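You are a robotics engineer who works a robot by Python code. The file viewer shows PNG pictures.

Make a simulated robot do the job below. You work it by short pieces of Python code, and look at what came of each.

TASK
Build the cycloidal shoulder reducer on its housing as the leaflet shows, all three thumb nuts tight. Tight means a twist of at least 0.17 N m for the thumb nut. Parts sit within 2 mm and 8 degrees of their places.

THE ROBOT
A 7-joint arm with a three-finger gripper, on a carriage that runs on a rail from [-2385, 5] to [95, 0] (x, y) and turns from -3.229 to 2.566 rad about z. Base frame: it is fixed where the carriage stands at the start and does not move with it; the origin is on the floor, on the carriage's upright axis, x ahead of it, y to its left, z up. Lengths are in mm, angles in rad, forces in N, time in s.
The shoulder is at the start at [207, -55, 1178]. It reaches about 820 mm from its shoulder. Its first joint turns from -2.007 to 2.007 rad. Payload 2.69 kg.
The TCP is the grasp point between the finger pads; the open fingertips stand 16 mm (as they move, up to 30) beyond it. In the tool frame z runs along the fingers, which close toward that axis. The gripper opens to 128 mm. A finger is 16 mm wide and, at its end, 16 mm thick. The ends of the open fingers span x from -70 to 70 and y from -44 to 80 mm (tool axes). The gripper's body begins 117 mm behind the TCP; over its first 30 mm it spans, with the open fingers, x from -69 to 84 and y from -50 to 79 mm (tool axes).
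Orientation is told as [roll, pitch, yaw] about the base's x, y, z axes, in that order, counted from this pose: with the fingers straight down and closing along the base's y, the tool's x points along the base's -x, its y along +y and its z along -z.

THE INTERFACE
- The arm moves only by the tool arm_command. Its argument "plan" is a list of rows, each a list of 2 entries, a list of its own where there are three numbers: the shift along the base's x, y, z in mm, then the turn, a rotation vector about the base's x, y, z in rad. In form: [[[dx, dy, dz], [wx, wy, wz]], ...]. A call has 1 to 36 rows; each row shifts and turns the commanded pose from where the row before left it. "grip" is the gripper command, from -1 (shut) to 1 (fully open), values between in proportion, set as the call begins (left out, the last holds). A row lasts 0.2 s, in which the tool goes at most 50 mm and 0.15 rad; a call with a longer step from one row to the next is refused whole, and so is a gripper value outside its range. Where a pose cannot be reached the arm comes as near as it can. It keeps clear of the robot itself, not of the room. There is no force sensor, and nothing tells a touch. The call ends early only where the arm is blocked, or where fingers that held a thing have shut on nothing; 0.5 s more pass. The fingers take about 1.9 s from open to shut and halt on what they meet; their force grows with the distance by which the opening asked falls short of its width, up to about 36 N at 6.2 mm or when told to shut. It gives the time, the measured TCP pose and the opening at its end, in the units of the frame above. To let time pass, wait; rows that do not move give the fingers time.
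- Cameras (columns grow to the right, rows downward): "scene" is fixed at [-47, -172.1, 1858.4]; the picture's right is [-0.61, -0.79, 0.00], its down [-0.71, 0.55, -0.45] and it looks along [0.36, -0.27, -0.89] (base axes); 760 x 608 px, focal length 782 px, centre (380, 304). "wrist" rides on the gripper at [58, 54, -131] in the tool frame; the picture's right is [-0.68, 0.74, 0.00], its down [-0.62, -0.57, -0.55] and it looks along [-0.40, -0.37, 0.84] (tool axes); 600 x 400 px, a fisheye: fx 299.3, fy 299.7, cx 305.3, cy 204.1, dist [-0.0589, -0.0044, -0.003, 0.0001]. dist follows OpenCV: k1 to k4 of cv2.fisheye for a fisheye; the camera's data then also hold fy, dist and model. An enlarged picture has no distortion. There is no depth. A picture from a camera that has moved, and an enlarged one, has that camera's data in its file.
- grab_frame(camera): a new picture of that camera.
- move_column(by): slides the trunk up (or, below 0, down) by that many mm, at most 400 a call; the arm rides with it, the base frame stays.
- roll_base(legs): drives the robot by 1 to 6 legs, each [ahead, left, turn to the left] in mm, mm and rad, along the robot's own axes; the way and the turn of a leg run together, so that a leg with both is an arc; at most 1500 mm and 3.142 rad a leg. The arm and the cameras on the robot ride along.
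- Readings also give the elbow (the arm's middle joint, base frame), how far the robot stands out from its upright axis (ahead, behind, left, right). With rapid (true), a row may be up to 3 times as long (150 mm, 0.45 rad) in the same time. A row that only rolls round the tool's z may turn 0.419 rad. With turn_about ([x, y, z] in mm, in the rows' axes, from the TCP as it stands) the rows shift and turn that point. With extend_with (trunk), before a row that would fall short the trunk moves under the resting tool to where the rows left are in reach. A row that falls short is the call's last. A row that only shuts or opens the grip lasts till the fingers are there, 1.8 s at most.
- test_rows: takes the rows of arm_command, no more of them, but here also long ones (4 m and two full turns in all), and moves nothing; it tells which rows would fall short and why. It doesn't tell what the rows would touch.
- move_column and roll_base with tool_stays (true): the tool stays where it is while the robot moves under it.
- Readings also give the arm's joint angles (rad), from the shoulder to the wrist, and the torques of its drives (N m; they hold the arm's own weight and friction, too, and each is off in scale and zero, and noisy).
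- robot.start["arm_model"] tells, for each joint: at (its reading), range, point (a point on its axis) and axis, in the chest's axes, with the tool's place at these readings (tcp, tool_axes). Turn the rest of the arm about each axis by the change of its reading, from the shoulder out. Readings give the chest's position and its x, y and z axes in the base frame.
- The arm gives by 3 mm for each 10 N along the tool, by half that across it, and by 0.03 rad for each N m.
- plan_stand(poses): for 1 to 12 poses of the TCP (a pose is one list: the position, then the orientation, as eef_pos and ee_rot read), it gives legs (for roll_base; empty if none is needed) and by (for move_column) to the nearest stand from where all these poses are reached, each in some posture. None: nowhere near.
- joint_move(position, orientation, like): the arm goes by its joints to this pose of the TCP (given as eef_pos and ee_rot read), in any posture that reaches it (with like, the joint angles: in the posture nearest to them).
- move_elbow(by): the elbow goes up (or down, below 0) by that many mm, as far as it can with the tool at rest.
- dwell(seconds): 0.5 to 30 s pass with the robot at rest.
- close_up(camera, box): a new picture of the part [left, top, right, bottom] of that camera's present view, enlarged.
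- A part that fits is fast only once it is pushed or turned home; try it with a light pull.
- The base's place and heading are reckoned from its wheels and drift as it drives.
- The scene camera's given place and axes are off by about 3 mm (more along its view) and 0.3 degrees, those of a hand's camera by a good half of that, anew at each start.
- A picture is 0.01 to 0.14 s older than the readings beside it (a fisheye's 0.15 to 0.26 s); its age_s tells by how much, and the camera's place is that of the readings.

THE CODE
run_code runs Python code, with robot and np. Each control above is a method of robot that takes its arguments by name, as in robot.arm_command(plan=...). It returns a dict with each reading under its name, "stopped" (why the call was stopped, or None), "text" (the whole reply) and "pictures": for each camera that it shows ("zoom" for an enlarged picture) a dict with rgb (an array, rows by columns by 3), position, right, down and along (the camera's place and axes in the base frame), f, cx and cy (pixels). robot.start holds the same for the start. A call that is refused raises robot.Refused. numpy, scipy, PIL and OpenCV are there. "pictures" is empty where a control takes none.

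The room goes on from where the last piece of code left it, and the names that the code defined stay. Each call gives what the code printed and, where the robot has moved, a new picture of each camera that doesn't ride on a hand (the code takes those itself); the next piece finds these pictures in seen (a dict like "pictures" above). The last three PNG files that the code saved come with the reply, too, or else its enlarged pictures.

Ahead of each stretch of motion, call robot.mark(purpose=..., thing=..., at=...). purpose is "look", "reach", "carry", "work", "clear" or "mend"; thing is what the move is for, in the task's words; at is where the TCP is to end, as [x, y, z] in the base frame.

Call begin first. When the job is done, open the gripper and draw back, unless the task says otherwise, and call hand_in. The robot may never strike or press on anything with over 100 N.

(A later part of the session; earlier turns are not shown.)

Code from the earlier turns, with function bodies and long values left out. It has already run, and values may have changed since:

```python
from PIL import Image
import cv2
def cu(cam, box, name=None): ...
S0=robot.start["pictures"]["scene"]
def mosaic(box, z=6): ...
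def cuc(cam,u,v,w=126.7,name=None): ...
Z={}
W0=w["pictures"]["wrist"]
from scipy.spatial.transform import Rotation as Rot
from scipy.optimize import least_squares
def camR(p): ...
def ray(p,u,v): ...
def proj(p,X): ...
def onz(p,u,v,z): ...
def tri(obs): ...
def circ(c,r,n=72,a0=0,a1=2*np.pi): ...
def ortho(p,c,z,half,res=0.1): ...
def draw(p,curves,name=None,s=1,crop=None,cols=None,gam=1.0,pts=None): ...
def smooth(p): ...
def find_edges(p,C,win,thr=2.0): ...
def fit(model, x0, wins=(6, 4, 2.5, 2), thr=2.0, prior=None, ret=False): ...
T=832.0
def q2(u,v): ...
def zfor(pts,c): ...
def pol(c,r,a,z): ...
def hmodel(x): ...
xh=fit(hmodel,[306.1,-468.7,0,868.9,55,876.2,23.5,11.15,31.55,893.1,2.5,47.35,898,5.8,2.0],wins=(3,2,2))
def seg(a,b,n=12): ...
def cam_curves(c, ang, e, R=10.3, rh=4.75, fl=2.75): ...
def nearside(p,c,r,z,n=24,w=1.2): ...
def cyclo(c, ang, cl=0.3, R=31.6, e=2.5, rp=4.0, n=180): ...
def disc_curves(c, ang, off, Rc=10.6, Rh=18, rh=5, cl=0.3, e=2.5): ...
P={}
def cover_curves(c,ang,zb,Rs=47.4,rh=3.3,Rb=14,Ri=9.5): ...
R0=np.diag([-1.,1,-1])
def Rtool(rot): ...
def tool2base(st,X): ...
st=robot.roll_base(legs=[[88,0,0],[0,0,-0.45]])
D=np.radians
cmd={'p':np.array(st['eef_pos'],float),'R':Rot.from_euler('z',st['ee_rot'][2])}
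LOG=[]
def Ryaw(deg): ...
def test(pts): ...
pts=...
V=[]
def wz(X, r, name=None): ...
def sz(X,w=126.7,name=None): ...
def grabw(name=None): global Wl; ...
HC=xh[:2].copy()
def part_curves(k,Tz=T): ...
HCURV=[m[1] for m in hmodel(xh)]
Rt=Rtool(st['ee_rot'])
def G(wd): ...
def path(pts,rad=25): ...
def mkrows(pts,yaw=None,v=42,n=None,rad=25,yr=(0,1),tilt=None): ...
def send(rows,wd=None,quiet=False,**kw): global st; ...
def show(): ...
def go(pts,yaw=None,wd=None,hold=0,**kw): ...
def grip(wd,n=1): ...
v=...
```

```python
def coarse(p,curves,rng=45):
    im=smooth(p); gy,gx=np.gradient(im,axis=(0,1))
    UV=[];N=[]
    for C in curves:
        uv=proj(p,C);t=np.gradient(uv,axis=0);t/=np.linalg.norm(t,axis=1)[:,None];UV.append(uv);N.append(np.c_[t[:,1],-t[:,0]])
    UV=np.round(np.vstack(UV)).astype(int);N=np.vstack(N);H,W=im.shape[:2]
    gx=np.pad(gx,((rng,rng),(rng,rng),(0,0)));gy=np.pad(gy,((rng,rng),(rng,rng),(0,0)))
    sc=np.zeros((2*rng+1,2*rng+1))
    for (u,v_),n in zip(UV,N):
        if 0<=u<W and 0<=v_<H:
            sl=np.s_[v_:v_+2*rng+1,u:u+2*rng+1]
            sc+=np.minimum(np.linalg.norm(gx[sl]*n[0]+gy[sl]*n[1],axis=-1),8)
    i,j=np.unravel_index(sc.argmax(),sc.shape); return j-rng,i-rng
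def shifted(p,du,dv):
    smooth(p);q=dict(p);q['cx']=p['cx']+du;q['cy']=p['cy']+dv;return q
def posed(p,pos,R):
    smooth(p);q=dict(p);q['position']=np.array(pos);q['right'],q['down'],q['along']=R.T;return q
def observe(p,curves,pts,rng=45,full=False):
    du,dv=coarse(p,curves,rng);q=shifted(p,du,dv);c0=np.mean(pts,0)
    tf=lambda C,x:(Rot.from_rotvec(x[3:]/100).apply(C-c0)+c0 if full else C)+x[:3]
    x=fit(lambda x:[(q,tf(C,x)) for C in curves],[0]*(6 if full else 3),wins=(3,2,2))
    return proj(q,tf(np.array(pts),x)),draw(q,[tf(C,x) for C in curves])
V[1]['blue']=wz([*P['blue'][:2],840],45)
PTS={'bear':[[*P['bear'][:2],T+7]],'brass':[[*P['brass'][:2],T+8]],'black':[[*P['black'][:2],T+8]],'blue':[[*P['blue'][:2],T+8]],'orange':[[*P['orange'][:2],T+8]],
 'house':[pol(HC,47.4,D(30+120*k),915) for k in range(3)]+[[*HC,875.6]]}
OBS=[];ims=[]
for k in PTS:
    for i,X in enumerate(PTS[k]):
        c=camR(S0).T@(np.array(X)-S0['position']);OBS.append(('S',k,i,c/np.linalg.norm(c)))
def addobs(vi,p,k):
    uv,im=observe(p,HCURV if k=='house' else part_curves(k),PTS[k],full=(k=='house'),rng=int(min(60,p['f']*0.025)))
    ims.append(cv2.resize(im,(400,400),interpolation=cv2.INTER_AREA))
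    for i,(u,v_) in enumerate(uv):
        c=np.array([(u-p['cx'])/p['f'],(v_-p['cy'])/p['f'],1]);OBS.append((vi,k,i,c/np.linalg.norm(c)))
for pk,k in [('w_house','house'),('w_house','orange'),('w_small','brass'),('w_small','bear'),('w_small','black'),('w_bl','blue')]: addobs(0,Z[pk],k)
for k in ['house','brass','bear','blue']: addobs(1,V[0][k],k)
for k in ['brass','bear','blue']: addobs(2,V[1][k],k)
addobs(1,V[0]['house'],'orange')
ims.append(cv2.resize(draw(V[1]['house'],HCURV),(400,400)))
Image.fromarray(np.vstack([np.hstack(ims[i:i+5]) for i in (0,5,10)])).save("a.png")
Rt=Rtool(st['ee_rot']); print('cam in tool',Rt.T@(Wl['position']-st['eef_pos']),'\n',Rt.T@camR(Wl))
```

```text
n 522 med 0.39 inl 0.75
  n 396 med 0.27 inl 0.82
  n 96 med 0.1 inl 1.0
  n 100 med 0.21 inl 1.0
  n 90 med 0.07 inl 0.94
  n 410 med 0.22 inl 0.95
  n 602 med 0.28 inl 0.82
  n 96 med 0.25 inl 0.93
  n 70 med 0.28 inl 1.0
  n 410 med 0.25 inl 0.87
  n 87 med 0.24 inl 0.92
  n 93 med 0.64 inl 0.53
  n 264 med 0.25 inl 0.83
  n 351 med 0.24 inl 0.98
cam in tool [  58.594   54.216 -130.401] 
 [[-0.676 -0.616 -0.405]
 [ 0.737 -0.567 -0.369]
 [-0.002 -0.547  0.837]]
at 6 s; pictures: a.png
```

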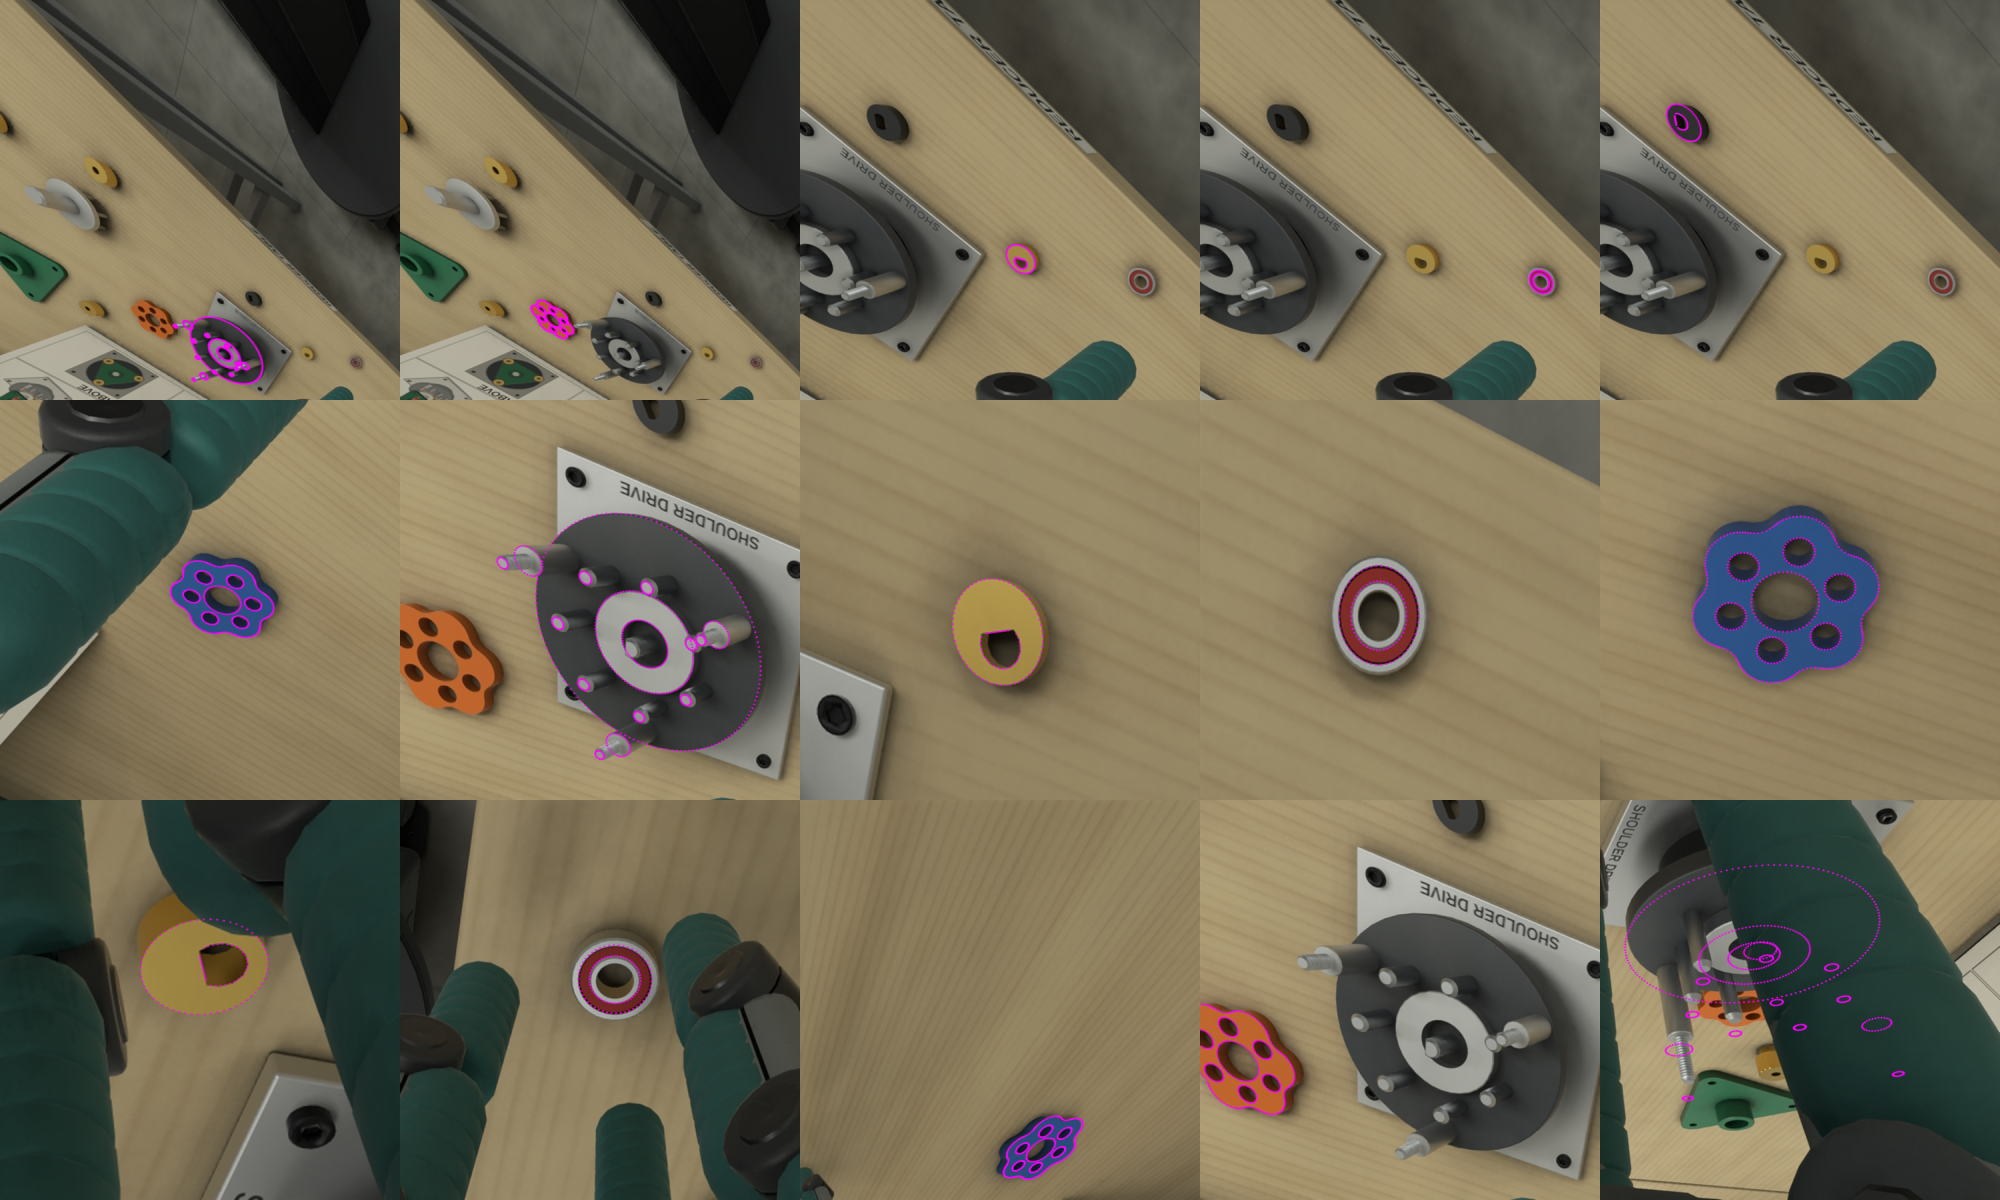

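```python
def finger_sil(p,c,ax,r=8.0,rho=2.5,side=10):
    # c tip centre, ax unit vector toward the tip
    c0=c-rho*ax; d=c0-p['position'];d/=np.linalg.norm(d)
    e1=np.cross(ax,d);e1/=np.linalg.norm(e1);e2=np.cross(d,e1)
    a=np.linspace(0,np.pi,30); n=np.cos(a)[:,None]*e1+np.sin(a)[:,None]*e2
    npp=n-(n@ax)[:,None]*ax;npp/=np.linalg.norm(npp,axis=1)[:,None]
    arc=c0+(r-rho)*npp+rho*n
    s=np.linspace(1,side,8)[:,None]
    return np.vstack([arc[0]-s[::-1]*ax,arc,arc[-1]-s*ax])
FA=D([90,210,330])
def tips(st,r,z): return tool2base(st,[pol([0,0],r,a,z) for a in FA])
FOBS=[];ims=[]
def addf(cam,vi,p,s_,r,z,i,rng=30):
    c=tips(s_,r,z)[i];ax=Rtool(s_['ee_rot'])[:,2]
    du,dv=coarse(p,[finger_sil(p,c,ax)],rng);q=shifted(p,du,dv)
    x=fit(lambda x:[(q,finger_sil(q,c+x[0]*p['right']+x[1]*p['down'],ax,x[2]))],[0,0,8],wins=(4,3,2));print(x)
    c=c+x[0]*p['right']+x[1]*p['down'];u,v_=proj(q,c)[0]
    im=draw(q,[finger_sil(q,c,ax,x[2])],gam=0.7);ims.append(cv2.getRectSubPix(im,(300,300),(u,v_)))
    d=np.array([(u-p['cx'])/p['f'],(v_-p['cy'])/p['f'],1]);FOBS.append((cam,vi,i,d/np.linalg.norm(d)))
addf('W',0,Z['f2'],robot.start,72,16,0);addf('W',0,Z['f3'],robot.start,72,16,1);addf('S',0,Z['f1'],robot.start,72,16,2,45)
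for i in range(3): addf('W',2,V[1]['bear'],st,27,30,i)
for i in range(3): addf('S',2,V[1]['S'],st,27,30,i)
Image.fromarray(np.vstack([np.hstack(ims[i:i+3]) for i in (0,3,6)])).save("a.png")
STS=[robot.start,V[0]['st'],V[1]['st']];WS=[W0,V[0]['W'],V[1]['W']]
Mp0=np.array([58.3,54,-130.6]);MR0=Rot.from_matrix(np.array([Rtool(s['ee_rot']).T@camR(w_) for s,w_ in zip(STS,WS)])).mean().as_matrix()
keys=['bear','brass','black','blue','orange']
rv=lambda x:Rot.from_rotvec(np.array(x)/1000).as_matrix()
def unpack(x):
    d={};d['S']=(S0['position']+x[:3],rv(x[3:6])@Rot.from_matrix(camR(S0)).as_matrix());d['M']=(Mp0+x[6:9],rv(x[9:12])@MR0)
    d['T']=T+x[12];d['pts']={}
    for j,k in enumerate(keys): d['pts'][k]=np.array(PTS[k])+[*x[13+2*j:15+2*j],x[12]]
    c=np.array([*HC,875.6]);d['pts']['house']=(np.array(PTS['house'])-c)@rv([0,0,x[26]]).T*[1+x[27]/1000,1+x[27]/1000,1+x[28]/1000]+c+x[23:26]
    d['f']={0:(72+x[29],16+x[30]),2:(27+x[31],30+x[32])}
    d['tool']=[(np.array(s['eef_pos'])+x[33+6*i:36+6*i],rv(x[36+6*i:39+6*i])@Rtool(s['ee_rot'])) for i,s in enumerate(STS)]
    d['W']=[(tp+tR@d['M'][0],tR@d['M'][1]) for tp,tR in d['tool']]
    return d
def bares(x,pr=False):
    d=unpack(x);r=[]
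    def ang(cam,X,o):
        c=cam[1].T@(X-cam[0]);return c/np.linalg.norm(c)-o
    for vi,k,i,o in OBS:
        r.append(ang(d['S'] if vi=='S' else d['W'][vi],d['pts'][k][i],o)/(1e-4 if vi=='S' else 4e-4))
        if pr: print(vi,k,i,r[-1])
    for cam,vi,i,o in FOBS:
        tp,tR=d['tool'][vi];X=tp+tR@pol([0,0],d['f'][vi][0],FA[i],d['f'][vi][1])
        r.append(ang(d['S'] if cam=='S' else d['W'][vi],X,o)/(2e-4 if cam=='S' else 1e-3))
        if pr: print(cam,vi,i,r[-1])
    r+=[x[:3]/4,x[3:6]/5,x[6:9]/1.8,x[9:12]/3,[x[27]/10,x[28]/20,x[29]/0.5,x[30]/0.5,x[31]/0.5,x[32]/0.7]]
    for i in range(3):
        k=3 if i==0 else 1
        r+=[x[33+6*i:36+6*i]/np.array([0.6*k,0.6*k,0.6]),x[36+6*i:39+6*i]/np.array([2,2,2*k])]
        tp,tR=d['tool'][i]
        r+=[(tp+tR@Mp0-WS[i]['position'])/np.array([0.6*k,0.6*k,0.6]),Rot.from_matrix(tR@MR0@camR(WS[i]).T).as_rotvec()*1000/np.array([2,2,2*k])]
    return np.concatenate(r)
sol=least_squares(bares,np.zeros(51),loss='soft_l1');xb=sol.x;bares(xb,True)
sd=np.sqrt(np.diag(np.linalg.inv(sol.jac.T@sol.jac)))
for n_,a,b in [('S',0,6),('M',6,12),('T',12,13),('obj',13,23),('house',23,29),('fing',29,33),('v0',33,39),('v1',39,45),('v2',45,51)]: print(n_,xb[a:b],sd[a:b])
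```

```text
n 45 med 0.45 inl 0.64
[-0.026 -0.012  8.043]
  n 46 med 0.22 inl 0.98
[0.098 0.019 7.901]
  n 46 med 0.22 inl 0.98
[0.014 0.161 7.864]
  n 40 med 0.27 inl 0.85
[0.067 0.188 7.988]
  n 46 med 0.15 inl 1.0
[0.058 0.07  7.971]
  n 41 med 0.27 inl 0.68
[ 0.199 -0.008  7.974]
  n 35 med 0.1 inl 1.0
[-0.565  0.144  7.883]
  n 46 med 0.23 inl 0.96
[-0.786 -0.013  7.866]
  n 46 med 0.2 inl 0.96
[-0.265 -0.046  7.886]
S bear 0 [-0.446 -2.108 -0.056]
S brass 0 [ 0.266  1.125 -0.007]
S black 0 [ 0.149 -0.246  0.032]
S blue 0 [-0.052  0.194  0.025]
S orange 0 [ 0.022 -0.207  0.016]
S house 0 [ 0.56  -0.482  0.011]
S house 1 [ 0.634  0.348 -0.034]
S house 2 [-0.251  0.536  0.021]
S house 3 [-1.378 -0.245  0.031]
0 house 0 [ 0.191 -0.836 -0.091]
0 house 1 [0.067 0.013 0.094]
0 house 2 [-0.176  0.328 -0.118]
0 house 3 [-0.178  1.198  0.302]
0 orange 0 [-0.619  0.11  -0.8  ]
0 brass 0 [ 0.378 -0.701 -0.046]
0 bear 0 [0.227 0.161 0.149]
0 black 0 [ 0.261 -0.523 -0.118]
0 blue 0 [0.293 0.473 0.12 ]
1 house 0 [0.544 0.022 0.286]
1 house 1 [-0.69   0.568 -0.214]
1 house 2 [-0.36  -0.551 -0.408]
1 house 3 [ 0.426 -0.135  0.187]
1 brass 0 [-0.101  0.143  0.066]
1 bear 0 [-0.331  0.282  0.203]
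1 blue 0 [0.043 0.099 0.009]
2 brass 0 [ 0.617 -1.043  0.057]
2 bear 0 [-0.504  0.771  0.137]
2 blue 0 [0.002 0.223 0.074]
1 orange 0 [ 0.337 -0.501  0.076]
W 0 0 [ 0.121 -0.806 -0.359]
W 0 1 [-0.25  -0.02   0.022]
S 0 2 [-0.78  -0.082 -0.254]
W 2 0 [ 0.064 -0.162 -0.042]
W 2 1 [-0.254  0.419  0.003]
W 2 2 [-0.103  0.123  0.003]
S 2 0 [0.542 0.404 0.102]
S 2 1 [0.069 0.328 0.008]
S 2 2 [ 0.267 -0.028  0.051]
S [-3.825 -0.302  2.319 -2.074  4.98  -0.412] [1.965 1.671 2.203 1.313 1.385 1.797]
M [-0.58   0.525  2.103  0.018 -0.007  0.497] [0.281 0.32  0.657 1.159 1.3   1.486]
T [-12.403] [0.749]
obj [-2.508 -4.689 -3.589 -5.246 -4.61  -5.229 -1.808 -7.306 -5.878 -7.601] [0.415 0.419 0.483 0.451 0.645 0.53  0.572 0.697 0.914 0.797]
house [-5.027 -5.536 -9.242  0.413  9.474 13.553] [0.628 0.558 0.733 2.14  2.7   5.799]
fing [-0.081  0.1   -0.298 -0.385] [0.254 0.446 0.115 0.512]
v0 [-0.893  0.215 -0.379 -0.287  0.784  2.677] [0.597 0.569 0.42  1.118 1.176 1.305]
v1 [-0.162 -0.135 -1.116 -2.131 -1.261 -1.254] [0.366 0.386 0.437 1.258 1.151 1.174]
v2 [ 0.535  0.247  0.079  0.034 -1.65   0.412] [0.401 0.389 0.444 1.295 1.448 1.136]
at 6 s; pictures: a.png
```

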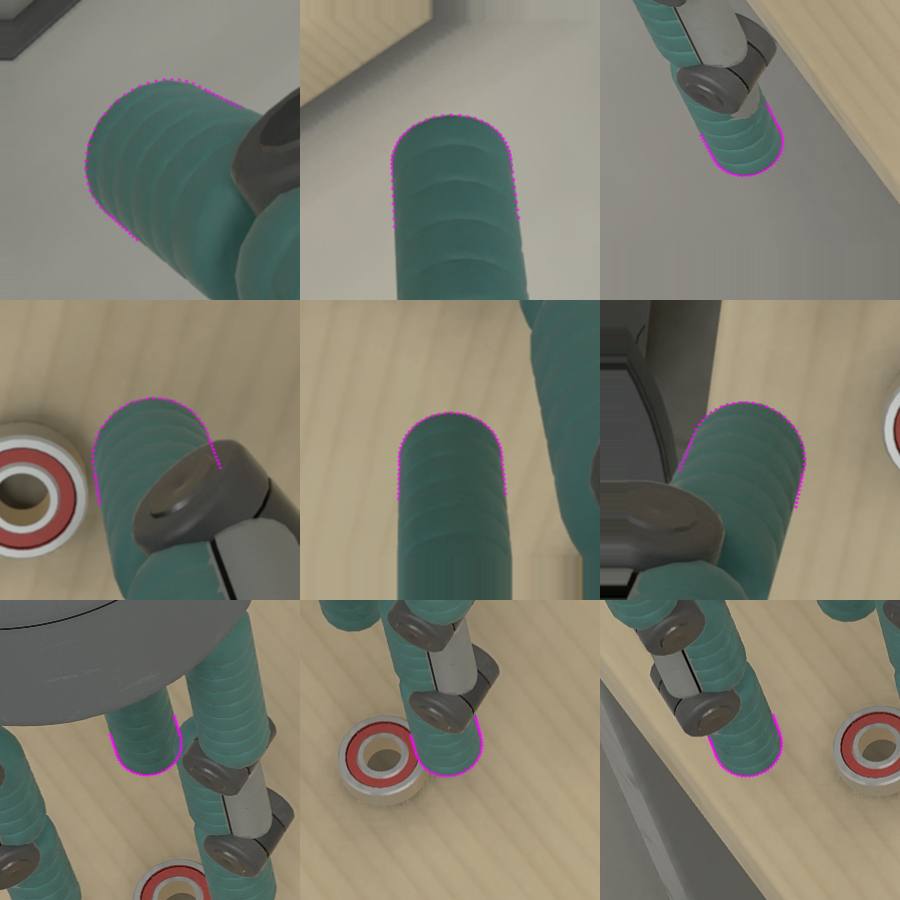

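```python
sol=least_squares(lambda x:np.r_[bares(x),(x[27]-12)/1.5],xb,loss='soft_l1');xb=sol.x;CAL=unpack(xb)
print(CAL['T'],CAL['S'][0],CAL['M'][0],CAL['f'],CAL['pts'],CAL['tool'][2][0])
def SC(p): return posed(p,*CAL['S'])
Told=T;T=round(float(CAL['T']),2);Pold={k:v.copy() for k,v in P.items()};xh_old=xh.copy()
S1=SC(S0)
def remap_pt(X,z): return onz(S1,*proj(S0,np.array(X))[0],z)
def sz(X,w=126.7,name=None):
    uv=proj(S1,np.array(X,float))[0]; return SC(cuc("scene",float(uv[0]),float(uv[1]),w,name))
ZS=CAL['pts']['house'][0][2]
def hcurves(x,zs):
    cx,cy,ph,zf,Rf,zb,Rb,Ri,Rp,zp,rp,Rs,zq,rq,rs=x[:15]
    c=[cx,cy]; L=[circ([cx,cy,zf],Rf,150),circ([cx,cy,zb],Rb,100),circ([cx,cy,zb],Ri,60)]
    for k in range(7): L.append(circ(pol(c,Rp,ph+np.pi+k*2*np.pi/7,zp),rp,24))
    for k in range(3):
        a=ph+np.radians(30+120*k)
        L.append(circ(pol(c,Rs,a,zq),rq,30)); L.append(circ(pol(c,Rs,a,zs),rs,20))
    return L
x0=xh_old.copy();x0[:2]=CAL['pts']['house'][3][:2]
for i in (3,5,9,12): x0[i]=ZS+(x0[i]-915)*1.012
for i in (4,6,7,8,10,11,13,14): x0[i]*=1.012
ph_=SC(Z['house'])
xh=fit(lambda x:[(ph_,c) for c in hcurves(x,ZS)],x0,wins=(3,2,2));print(xh,ZS)
for k,pk in [('brass','be'),('black','bk')]:
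    p=SC(Z[pk]);x0=Pold[k].copy();x0[:2]=remap_pt([*x0[:2],Told+8],T+8)[:2];x0[7]=T
    P[k]=fit(lambda x:[(p,l) for l in cam_curves([x[0],x[1],T+8],*x[2:7])+[nearside(p,x,x[4],x[7])]],x0,wins=(3,2,2));print(k,P[k],np.degrees(P[k][2]))
p=SC(Z['be']);x0=Pold['bear'].copy();x0[:2]=remap_pt([*x0[:2],Told+7],T+7)[:2]
P['bear']=fit(lambda x:[(p,circ([x[0],x[1],T+7],r,50)) for r in x[2:]],x0,wins=(2,2));print(P['bear'])
for k,pk,off in [('blue','bl',np.pi/6),('orange','or',0)]:
    p=SC(Z[pk]);x0=Pold[k].copy();x0[:2]=remap_pt([*x0[:2],Told+8],T+8)[:2]
    P[k]=fit(lambda x:[(p,l) for l in disc_curves([x[0],x[1],T+8],x[2],off,*x[3:])],x0,wins=(3,2,2));print(k,P[k],np.degrees(P[k][2]))
p=SC(Z['gr']);x0=Pold['cover'].copy();x0[:2]=remap_pt([*x0[:2],Told+5],T+5)[:2];x0[3]=T+17
P['cover']=fit(lambda x:[(p,l) for l in cover_curves([x[0],x[1],T+5],*x[2:])],x0);print('cover',P['cover'],np.degrees(P['cover'][2]))
for k in ('n1','n2','n3'): P[k][:2]=remap_pt([*Pold[k][:2],Told+13],T+13)[:2];print(k,P[k])
P['fl'][:2]=remap_pt([*Pold['fl'][:2],878.7],T+50)[:2];print(P['fl'])
HC=xh[:2].copy();HCURV=hcurves(xh,ZS)
# bearing by both cameras
pw=posed(V[1]['bear'],*CAL['W'][2]);ps=SC(Z['be'])
m=lambda x:[(q,circ([x[0],x[1],x[2]],r,50)) for r in x[3:] for q in (pw,ps)]
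x=fit(m,[*P['bear'][:2],T+7,6.3,9.0],wins=(3,2,2));print(x)
pz=posed(wz([*P['bear'][:2],T+5],17),*CAL['W'][2]);draw(pz,[a[1] for a in m(x)]+[circ([x[0],x[1],T],11),circ([x[0],x[1],T+7],11),circ([x[0],x[1],T+7],4.6)],"a.png")
```

```text
819.3639921346563 [ -51.694 -172.091 1861.979] [  57.785   54.634 -128.703] {0: (np.float64(72.0117062498251), np.float64(16.095995059581895)), 2: (np.float64(26.74284379981452), np.float64(29.669354578293834))} {'bear': array([[ 461.498, -334.776,  826.364]]), 'brass': array([[ 388.402, -388.898,  827.364]]), 'black': array([[ 281.496, -375.951,  827.364]]), 'blue': array([[ 548.513, -559.483,  827.364]]), 'orange': array([[ 174.328, -539.226,  827.364]]), 'house': array([[ 342.532, -450.501,  906.144],
       [ 259.498, -450.533,  906.144],
       [ 301.042, -522.426,  906.144],
       [ 301.024, -474.487,  866.163]])} [ 462.491 -332.232  884.958]
  n 600 med 0.2 inl 0.81
[ 300.879 -474.481   -0.     859.474   55.617  866.017   23.883   11.181   31.985  883.71     2.598   47.952  888.603    5.904    1.973] 906.1444354506426
  n 120 med 0.06 inl 0.99
brass [ 388.533 -388.96     2.061   -2.547   10.485    4.633    2.761  819.478] 118.08957568817533
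  n 120 med 0.04 inl 0.99
black [ 281.478 -375.926    3.695    2.435   10.487    4.637    2.812  819.479] 211.7024675908156
  n 185 med 0.46 inl 0.65
[ 461.25  -334.666    4.459    6.297    9.089   10.766]
  n 410 med 0.13 inl 0.99
blue [ 548.54  -559.515   -2.481   10.64    17.901    4.85     0.105    2.442] -142.1536698954261
  n 410 med 0.07 inl 0.98
orange [ 174.308 -539.204   -2.424   10.664   17.887    4.886    0.112    2.444] -138.9065044109926
  n 188 med 0.14 inl 0.87
cover [  14.478 -601.175    0.729  836.306   47.945    3.287   14.09     9.298] 41.76959847439782
n1 [  93.11  -378.243    3.286   10.864]
n2 [  -5.852 -418.987    3.276   10.86 ]
n3 [ 101.063 -594.253    3.278   10.848]
[  78.576 -441.459    7.344  847.69    23.416]
  n 178 med 0.2 inl 0.99
[ 461.421 -334.806  826.727    5.916    9.031]
at 6 s; pictures: a.png
```

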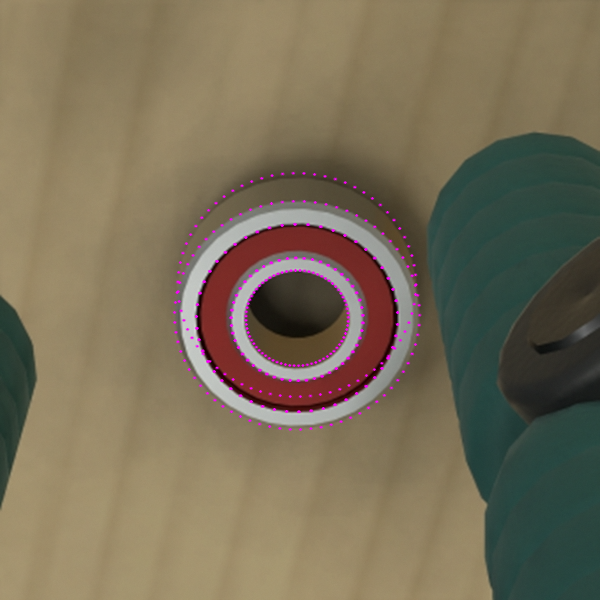

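```python
FZ=29.67
off=CAL['tool'][2][0]-cmd['p']; print(off)
tgt=np.array([461.4,-334.8,T+1.0+FZ])
robot.mark(purpose="reach",thing="bearing",at=list(map(float,tgt)))
go([tgt-off],v=16)
def toolpose_prior():
    Rc=Rot.from_matrix(camR(Wl)@MR0.T);Re=Rot.from_matrix(Rtool(st['ee_rot']))
    R=Rot.concatenate([Rc,Re]).mean().as_matrix()
    return 0.5*(np.array(st['eef_pos'])+Wl['position']-R@Mp0),R
def WC(p,tp,tR): return posed(p,tp+tR@CAL['M'][0],tR@CAL['M'][1])
def ftips(tp,tR,r,z=FZ): return [tp+tR@pol([0,0],r,a,z) for a in FA]
def locate(curves,cen,rad,name=None,useS=True,wins=(5,3,2,2),rng=25):
    grabw();tp0,tR0=toolpose_prior()
    tc=tp0+tR0[:,2]*FZ
    pw=wz(cen,rad);pf=wz(tc,st['grip_width']/2+24);ps=sz(tc)
    r0=st['grip_width']/2+8
    qf=WC(pf,tp0,tR0)
    xf=fit(lambda x:[(qf,finger_sil(qf,c,tR0[:,2],7.97)) for c in ftips(tp0,tR0,x[0],x[1])],[r0,FZ],wins=(6,3,2))
    pose=lambda x:(tp0+x[:3],rv(x[3:6])@tR0)
    # coarse start
    q=WC(pw,tp0,tR0);du,dv=coarse(q,curves,rng);c0=np.vstack(curves).mean(0);t1=proj(q,c0)[0]+[du,dv]
    if useS:
        du,dv=coarse(ps,[finger_sil(ps,c,tR0[:,2],7.88) for c in ftips(tp0,tR0,*xf)],12);t2=proj(ps,tc)[0]+[du,dv]
    x0=least_squares(lambda x:np.r_[proj(WC(pw,tp0+x,tR0),c0)[0]-t1,(proj(ps,tc+x)[0]-t2) if useS else [],x],np.zeros(3)).x
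    def m(x):
        tp,tR=pose(x);q=WC(pw,tp,tR)
        return [(q,c) for c in curves]+([(ps,finger_sil(ps,c,tR[:,2],7.88)) for c in ftips(tp,tR,*xf)] if useS else [])
    x=fit(m,[*x0,0,0,0],wins=wins,prior=lambda x:np.r_[x[:3]/1.5,x[3:]/2.5])
    tp,tR=pose(x);tilt=Rot.from_matrix(tR@R0.T@Ryaw(cmd['yaw']).as_matrix().T).as_rotvec()
    print('tool',tp.round(2),'tool-cmd',(tp-cmd['p']).round(2),'rot-cmd mrad',(tilt*1000).round(1),'corr',x.round(2),'fing',xf.round(2))
    L=dict(tp=tp,tR=tR,pw=WC(pw,tp,tR),pf=WC(pf,tp,tR),ps=ps,xf=xf,tilt=tilt,cmd=cmd['p'].copy(),yaw=cmd['yaw'])
    if name:
        a=draw(L['pw'],curves,gam=0.8);b=draw(ps,[finger_sil(ps,c,tR[:,2],7.88) for c in ftips(tp,tR,*xf)],s=2,crop=(230,154,530,454),gam=0.8)
        Image.fromarray(np.hstack([a,b])).save(name)
    return L
def bear_curves(c): return [circ(c,r,50) for r in (5.92,9.03)]
L=locate(bear_curves([461.42,-334.8,826.73]),[461.4,-334.8,826],40,"a.png")
```

```text
[ 0.491 -1.232 -0.042]
t 7.1 cmd [ 460.91 -333.57  850.07] -124.3 meas [460.6, -334.7, 850.5] [0.001, -0.002] -124.22 w 37.2 
   q [-0.066, 0.576, 0.867, 2.161, -0.031, 0.133, 1.169] tau [0.89, -0.41, -6.14, -1.32, -0.09, -0.13, 0.39] chest 1198.0
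  n 125 med 0.55 inl 0.58
  n 239 med 0.23 inl 0.92
tool [ 460.43 -333.59  850.63] tool-cmd [-0.48 -0.02  0.55] rot-cmd mrad [13.2 11.8  5.8] corr [-0.35 -0.05  1.05 12.79 11.03  4.53] fing [26.72 29.63]
at 7 s; pictures: scene, a.png
```

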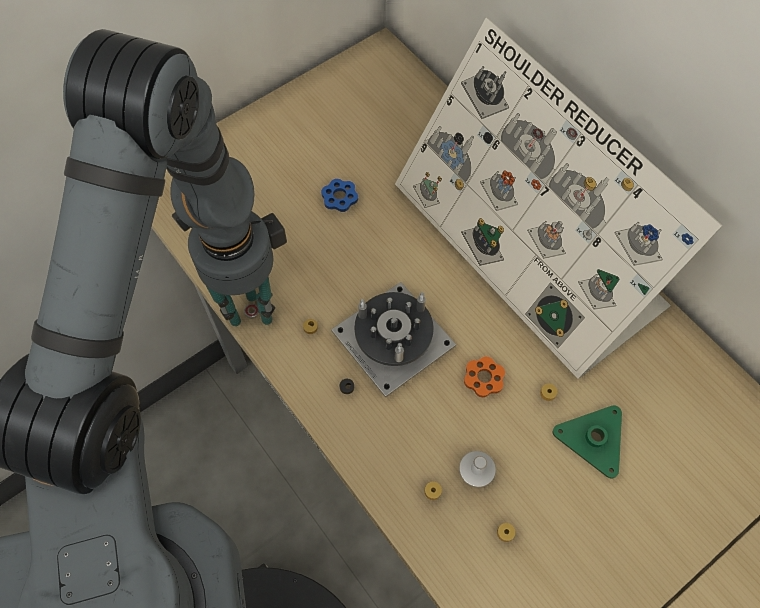

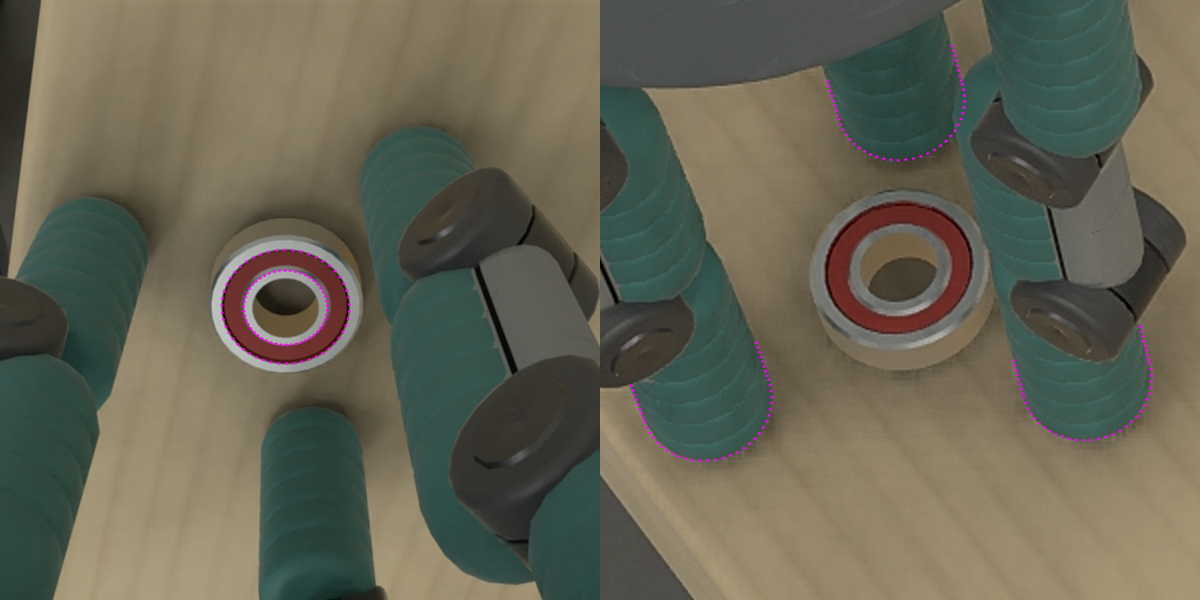

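```python
def locate(curves,cen,rad,name=None,useS=True,wins=(5,3,2,2),rng=25,rw=0.3,masks=None):
    grabw();tp0,tR0=toolpose_prior()
    tc=tp0+tR0[:,2]*FZ
    pw=wz(cen,rad);pf=wz(tc,st['grip_width']/2+24);ps=sz(tc)
    r0=st['grip_width']/2+8
    qf=WC(pf,tp0,tR0)
    xf=fit(lambda x:[(qf,finger_sil(qf,c,tR0[:,2],7.97)) for c in ftips(tp0,tR0,x[0],x[1])],[r0,FZ],wins=(6,3,2))
    def pose(x):
        R=rv(x[3:6])@tR0;return tc+x[:3]-R[:,2]*FZ,R
    q=WC(pw,tp0,tR0);du,dv=coarse(q,curves,rng);c0=np.vstack(curves).mean(0);t1=proj(q,c0)[0]+[du,dv]
    if useS:
        du,dv=coarse(ps,[finger_sil(ps,c,tR0[:,2],7.88) for c in ftips(tp0,tR0,*xf)],12);t2=proj(ps,tc)[0]+[du,dv]
    x0=least_squares(lambda x:np.r_[proj(WC(pw,tp0+x,tR0),c0)[0]-t1,(proj(ps,tc+x)[0]-t2) if useS else [],x],np.zeros(3)).x
    def m(x):
        tp,tR=pose(x);q=WC(pw,tp,tR)
        return [(q,c) for c in curves]+([(ps,finger_sil(ps,c,tR[:,2],7.88)) for c in ftips(tp,tR,*xf)] if useS else [])
    x=fit(m,[*x0,0,0,0],wins=wins,prior=lambda x:np.r_[x[:3]/1.0,x[3:]/rw])
    tp,tR=pose(x);tilt=Rot.from_matrix(tR@R0.T@Ryaw(cmd['yaw']).as_matrix().T).as_rotvec();tip=tp+tR[:,2]*FZ
    print('tip',tip.round(2),'tip-cmd',(tip+[0,0,FZ]-cmd['p']).round(2),'rot-cmd mrad',(tilt*1000).round(1),'corr',x.round(2),'fing',xf.round(2))
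    L=dict(tp=tp,tR=tR,tip=tip,off=tip+[0,0,FZ]-cmd['p'],pw=WC(pw,tp,tR),pf=WC(pf,tp,tR),ps=ps,xf=xf,tilt=tilt,cmd=cmd['p'].copy(),yaw=cmd['yaw'])
    if name:
        a=draw(L['pw'],curves+[finger_sil(L['pw'],c,tR[:,2],7.97) for c in ftips(tp,tR,*xf)],gam=0.8);b=draw(ps,[finger_sil(ps,c,tR[:,2],7.88) for c in ftips(tp,tR,*xf)],s=2,crop=(230,154,530,454),gam=0.8)
        Image.fromarray(np.hstack([a,b])).save(name)
    return L
L=locate(bear_curves([461.42,-334.8,826.73]),[461.4,-334.8,826],40,"a.png")
grip(17.5)
grabw();pw=wz(L['tip'],34);ps=sz(L['tip'])
Image.fromarray(np.hstack([pw['rgb'],draw(ps,[],s=2,crop=(230,154,530,454))])).save("b.png")
```

```text
n 125 med 0.54 inl 0.58
  n 238 med 0.24 inl 0.87
tip [ 460.2  -333.26  821.05] tip-cmd [-0.71  0.3   0.65] rot-cmd mrad [0.4 0.8 4.8] corr [-0.56  0.26  1.14  0.02  0.01  3.56] fing [26.71 29.64]
t 8.2 cmd [ 460.91 -333.57  850.07] -124.3 meas [459.9, -332.9, 848.7] [0.001, -0.002] -124.22 w 21.1 
   q [-0.068, 0.576, 0.869, 2.161, -0.033, 0.131, 1.173] tau [0.88, -0.66, -7.58, -0.53, 0.08, -0.22, 0.32] chest 1199.7
at 8 s; pictures: scene, a.png, b.png
```

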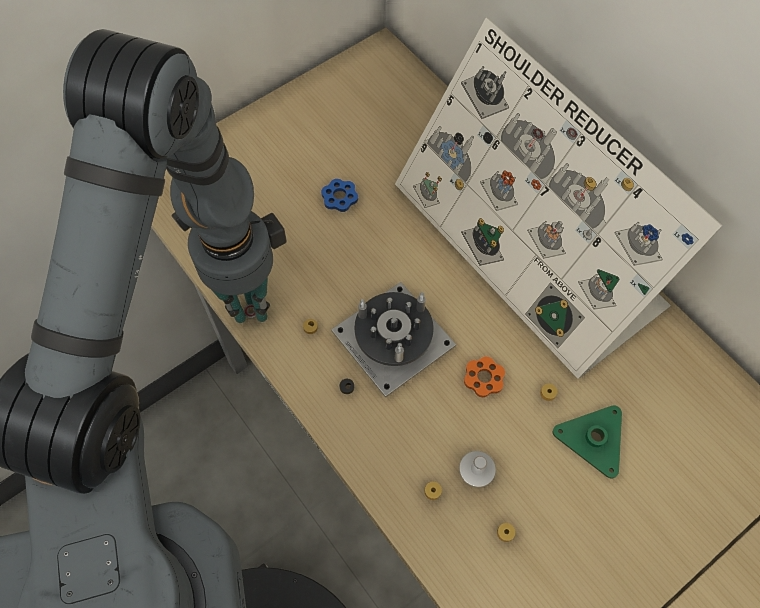

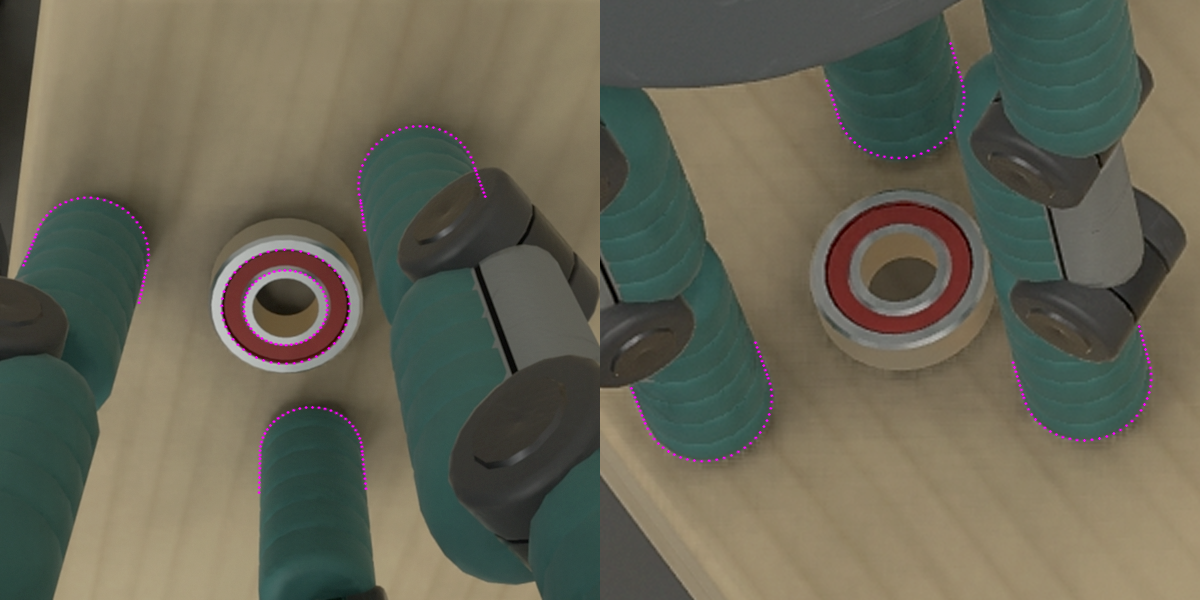

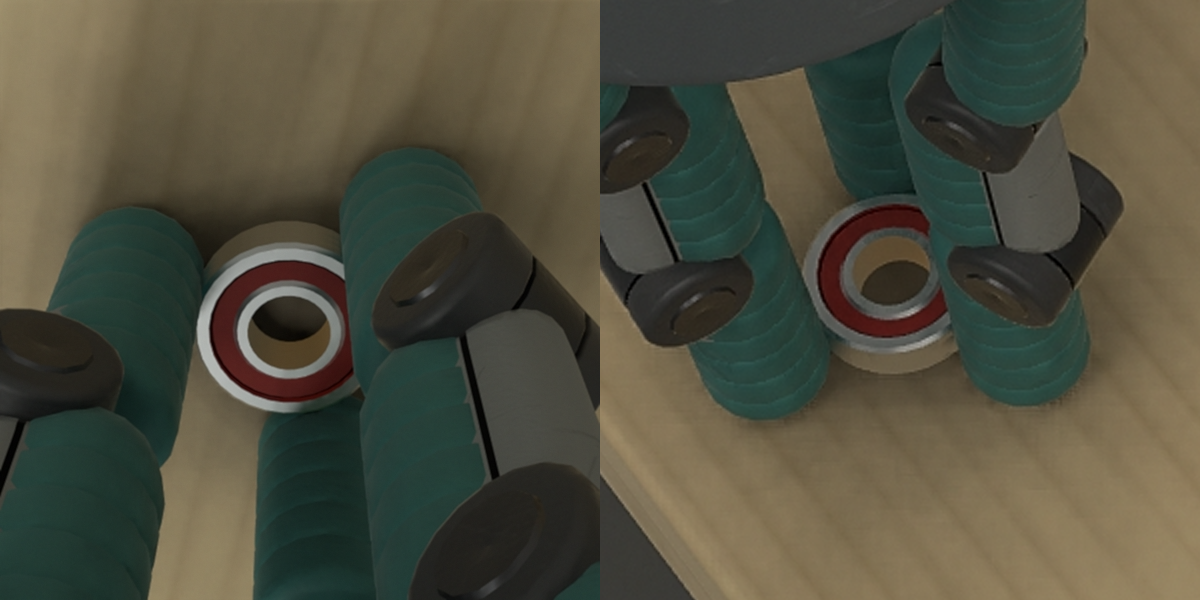

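```python
off=L['off'].copy()
tgt=np.array([*HC,889+FZ])
robot.mark(purpose="carry",thing="bearing",at=[float(HC[0]),float(HC[1]),897.0])
go([[*cmd['p'][:2],958],[*(tgt-off)[:2],958],tgt-off],rad=35)
HIN=HCURV[:2]+HCURV[3:]
L=locate(HIN,[*HC,878],62,"a.png")
def held(L,mk,x0,name=None,rad=22,useS=True,tw=0.15,wins=(5,3,2,2),extra=[],gam=0.8):
    # x: cx,cy,z(top),ang,tiltx,tilty (mrad)
    pz=WC(wz(np.array(x0[:3])-[0,0,5],rad),L['tp'],L['tR']);L['pz']=pz
    def cv(x):
        c=np.array(x[:3]);return [(C-c)@rv([x[4],x[5],0]).T+c for C in mk(c,x[3])]
    F=ftips(L['tp'],L['tR'],*L['xf'])
    def vis(p,C):
        ok=np.ones(len(C),bool);d=p['position']-C
        for f in F:
            t=np.clip(((f-C)[:,:2]*d[:,:2]).sum(1)/(d[:,:2]**2).sum(1),0,None)
            ok&=np.linalg.norm((C+t[:,None]*d-f)[:,:2],axis=1)>8.4
        return ok
    m=lambda x:[(q,C,vis(q,C)) for q in ([pz,L['ps']] if useS else [pz]) for C in cv(x)]
    x0=np.r_[x0,0,0]
    x=fit(m,x0,wins=wins,prior=lambda x:np.r_[x[4:]*tw,(x[3]-x0[3]),(x[2]-x0[2])*(0.1 if useS else 30)])
    print('held',x[:3].round(2),'ang',round(np.degrees(x[3]),2),'tilt',x[4:].round(1),'rel tip',(x[:3]-L['tip']).round(2))
    if name: Image.fromarray(np.hstack([draw(pz,cv(x)+extra,gam=gam,s=1.5),draw(L['ps'],cv(x)+extra,s=900/(rad*10),crop=(380-rad*5,304-rad*5,380+rad*5+1,304+rad*5+1),gam=gam)[:900,:900]])).save(name)
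    return x
ZSH=883.3
def shaft_curves(c,ang=np.pi,r=3.5,fl=1.85):
    al=np.arccos(fl/r)
    return [circ(c,r,24,ang+al+0.15,ang+2*np.pi-al-0.05),seg(pol(c,r,ang-al,c[2]),pol(c,r,ang+al,c[2]),14)[2:-2]]
xbr=held(L,lambda c,a:bear_curves(c),[*(L['tip']+[0,0,5.7]),0],"b.png",extra=shaft_curves([*HC,ZSH]))
print('err',xbr[:2]-HC)
```

```text
STOPPED time_s: 10.0
eef_pos: [351.7, -429.2, 957.9]
ee_rot: [0.0, 0.008, -2.167]
grip_width: 16.0
joint angles: [0.253, 0.576, 0.532, 2.129, -0.133, 0.56, 0.733]
joint torques: [0.29, -0.5, -6.96, -3.07, -0.12, -0.12, 0.34]
elbow: [310.7, -296.1, 1428.3]
joints allow a turn about the tool's z of: [2.443, -4.014]
trunk travel left (down, up): [-815.0, 175.0]
robot x, y, heading: [89.1, -2.6, -0.452]
stands out: [511.0, 2467.0, 226.0, 1281.0]
chest position: [87.5, -1.3, 1197.7]
chest axes: [[0.8988, -0.4384, 0.0003], [0.4384, 0.8988, 0.0011], [-0.0008, -0.0009, 1.0]]
stopped in row 8: the held thing left the tool; the commanded pose is now the measured one
  n 101 med 0.54 inl 0.59
  n 180 med 0.87 inl 0.44
tip [ 353.72 -429.22  922.2 ] tip-cmd [52.13 45.57 33.85] rot-cmd mrad [ 5.8 -4.6  2.2] corr [ 1.6  -0.22 -5.7  -0.02 -0.01 -0.05] fing [15.91 28.28]
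  n 28 med 0.38 inl 0.68
held [ 354.36 -429.12  928.71] ang -0.0 tilt [-0.1  0.3] rel tip [0.64 0.09 6.5 ]
err [53.486 45.358]
at 10 s; pictures: scene, a.png, b.png
```

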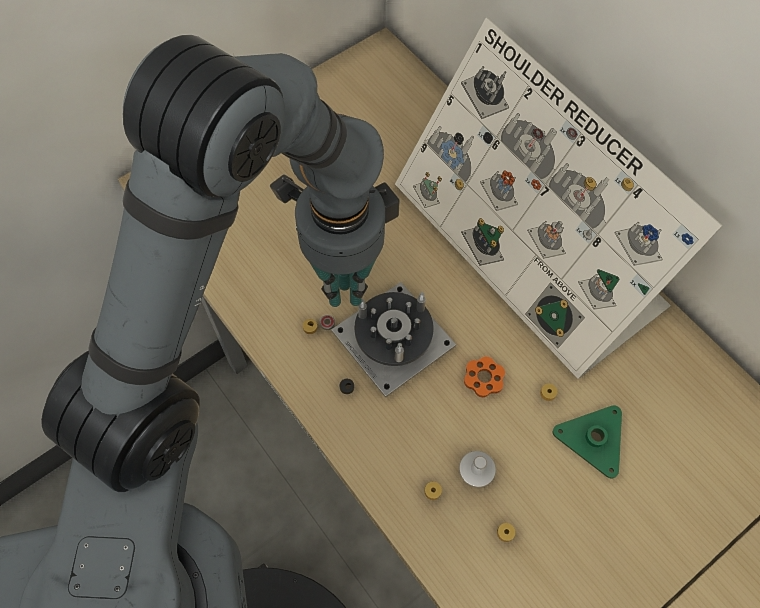

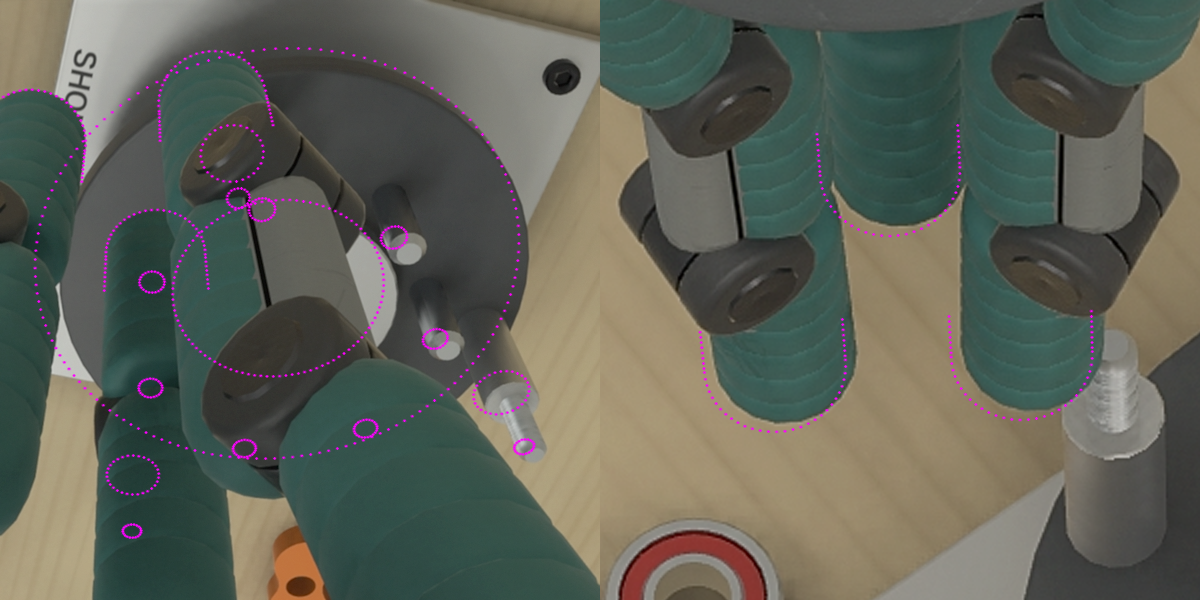

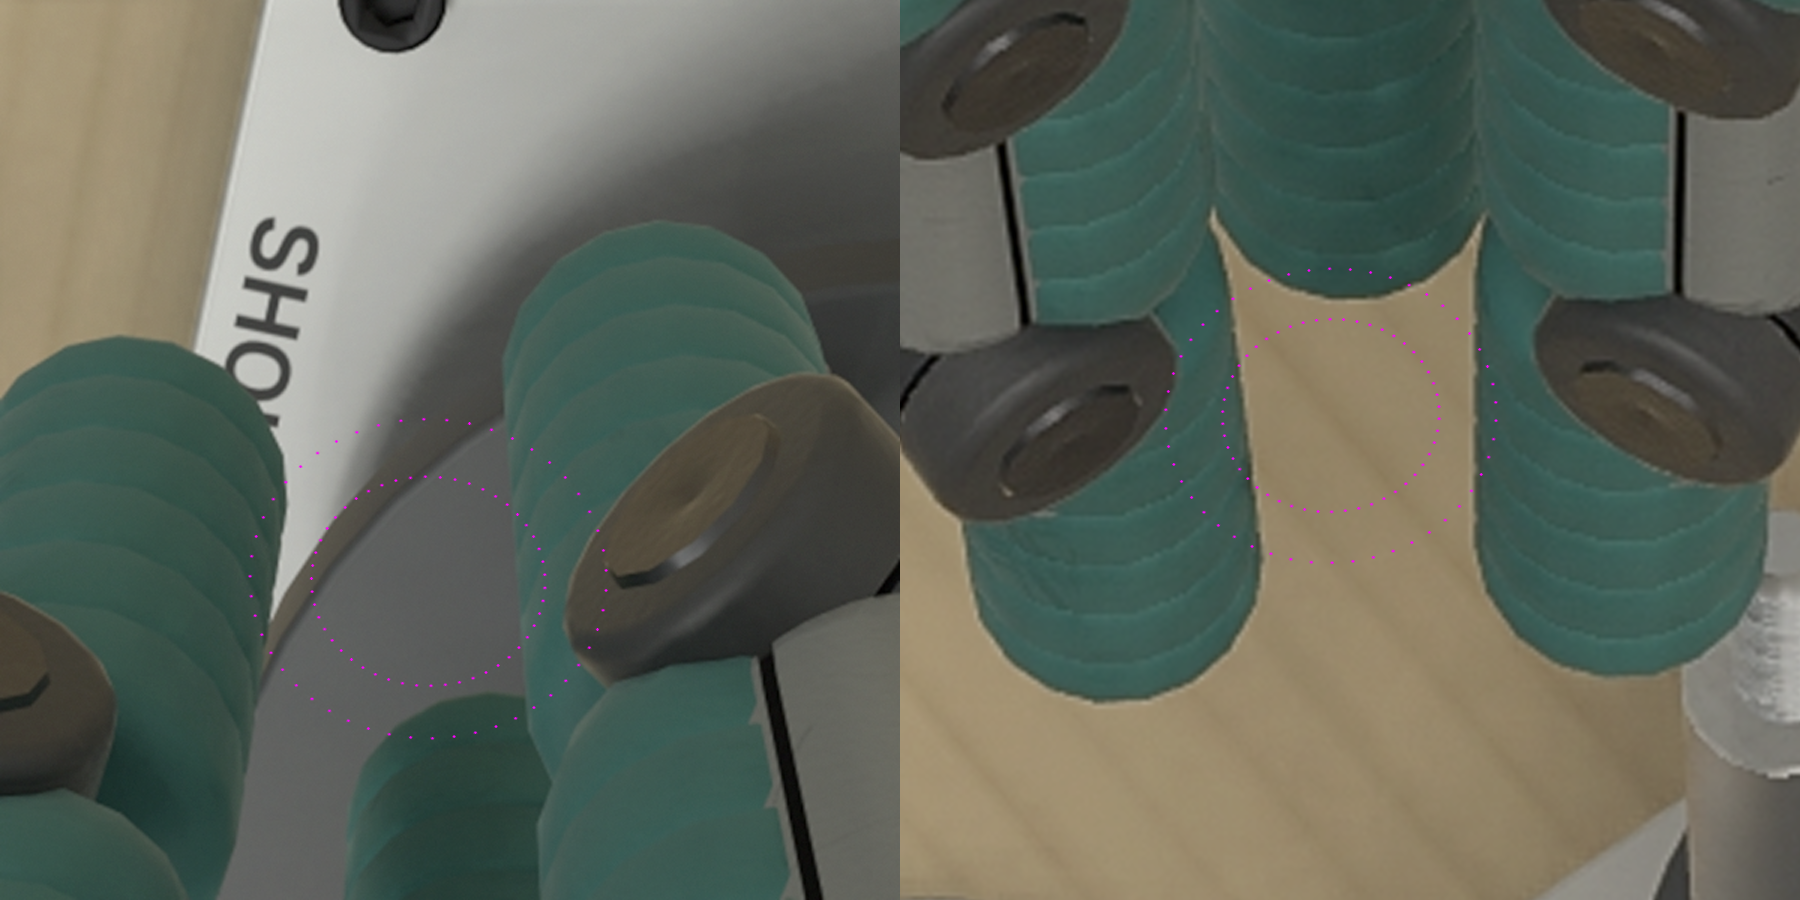

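```python
cmd['p']=np.array(st['eef_pos'],float);cmd['yaw']=float(np.degrees(st['ee_rot'][2]));cmd['R']=Ryaw(cmd['yaw'])
print(toolpose_prior()[0],Rot.from_matrix(toolpose_prior()[1]@R0.T@Ryaw(cmd['yaw']).as_matrix().T).as_rotvec()*1000)
p=Z['be2']=sz([380,-400,T+7])
Image.fromarray(ortho(p,[380,-405],T+7,55,0.125)).save("a.png")
# the grip as it was
tR=Ryaw(-124.05).as_matrix()@R0;tp=np.array([460.2,-333.26,821.05+FZ])
q=WC(pw,tp,tR)
def m(x):
    out=[]
    for i,a in enumerate(FA):
        c=tp+tR@pol([0,0],x[i],a,x[3]);ax=tR@pol([0,0],np.sin(x[4]),a,np.cos(x[4]))
        out+=[(q,finger_sil(q,c,ax,7.97,side=20))]
        if i<2: out+=[(ps,finger_sil(ps,c,ax,7.88,side=16))]
    return out+[(k,c) for k in (q,ps) for c in bear_curves(x[5:8])]
x=fit(m,[18.6,18.6,18.6,29,0,460.2,-333.3,826.7]);print(x,'tip z',tp[2]-x[3])
Image.fromarray(np.hstack([draw(q,[a[1] for a in m(x) if a[0] is q],gam=.7),draw(ps,[a[1] for a in m(x) if a[0] is ps],s=2,crop=(230,154,530,454),gam=.7)])).save("b.png")
```

```text
[ 351.986 -429.169  957.573] [ 5.844 -4.548 -0.231]
  n 343 med 0.38 inl 0.73
[  18.301   18.265   18.255   28.454   -0.028  460.509 -333.222  828.742] tip z 822.2660624528926
at 10 s; pictures: a.png, b.png
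```

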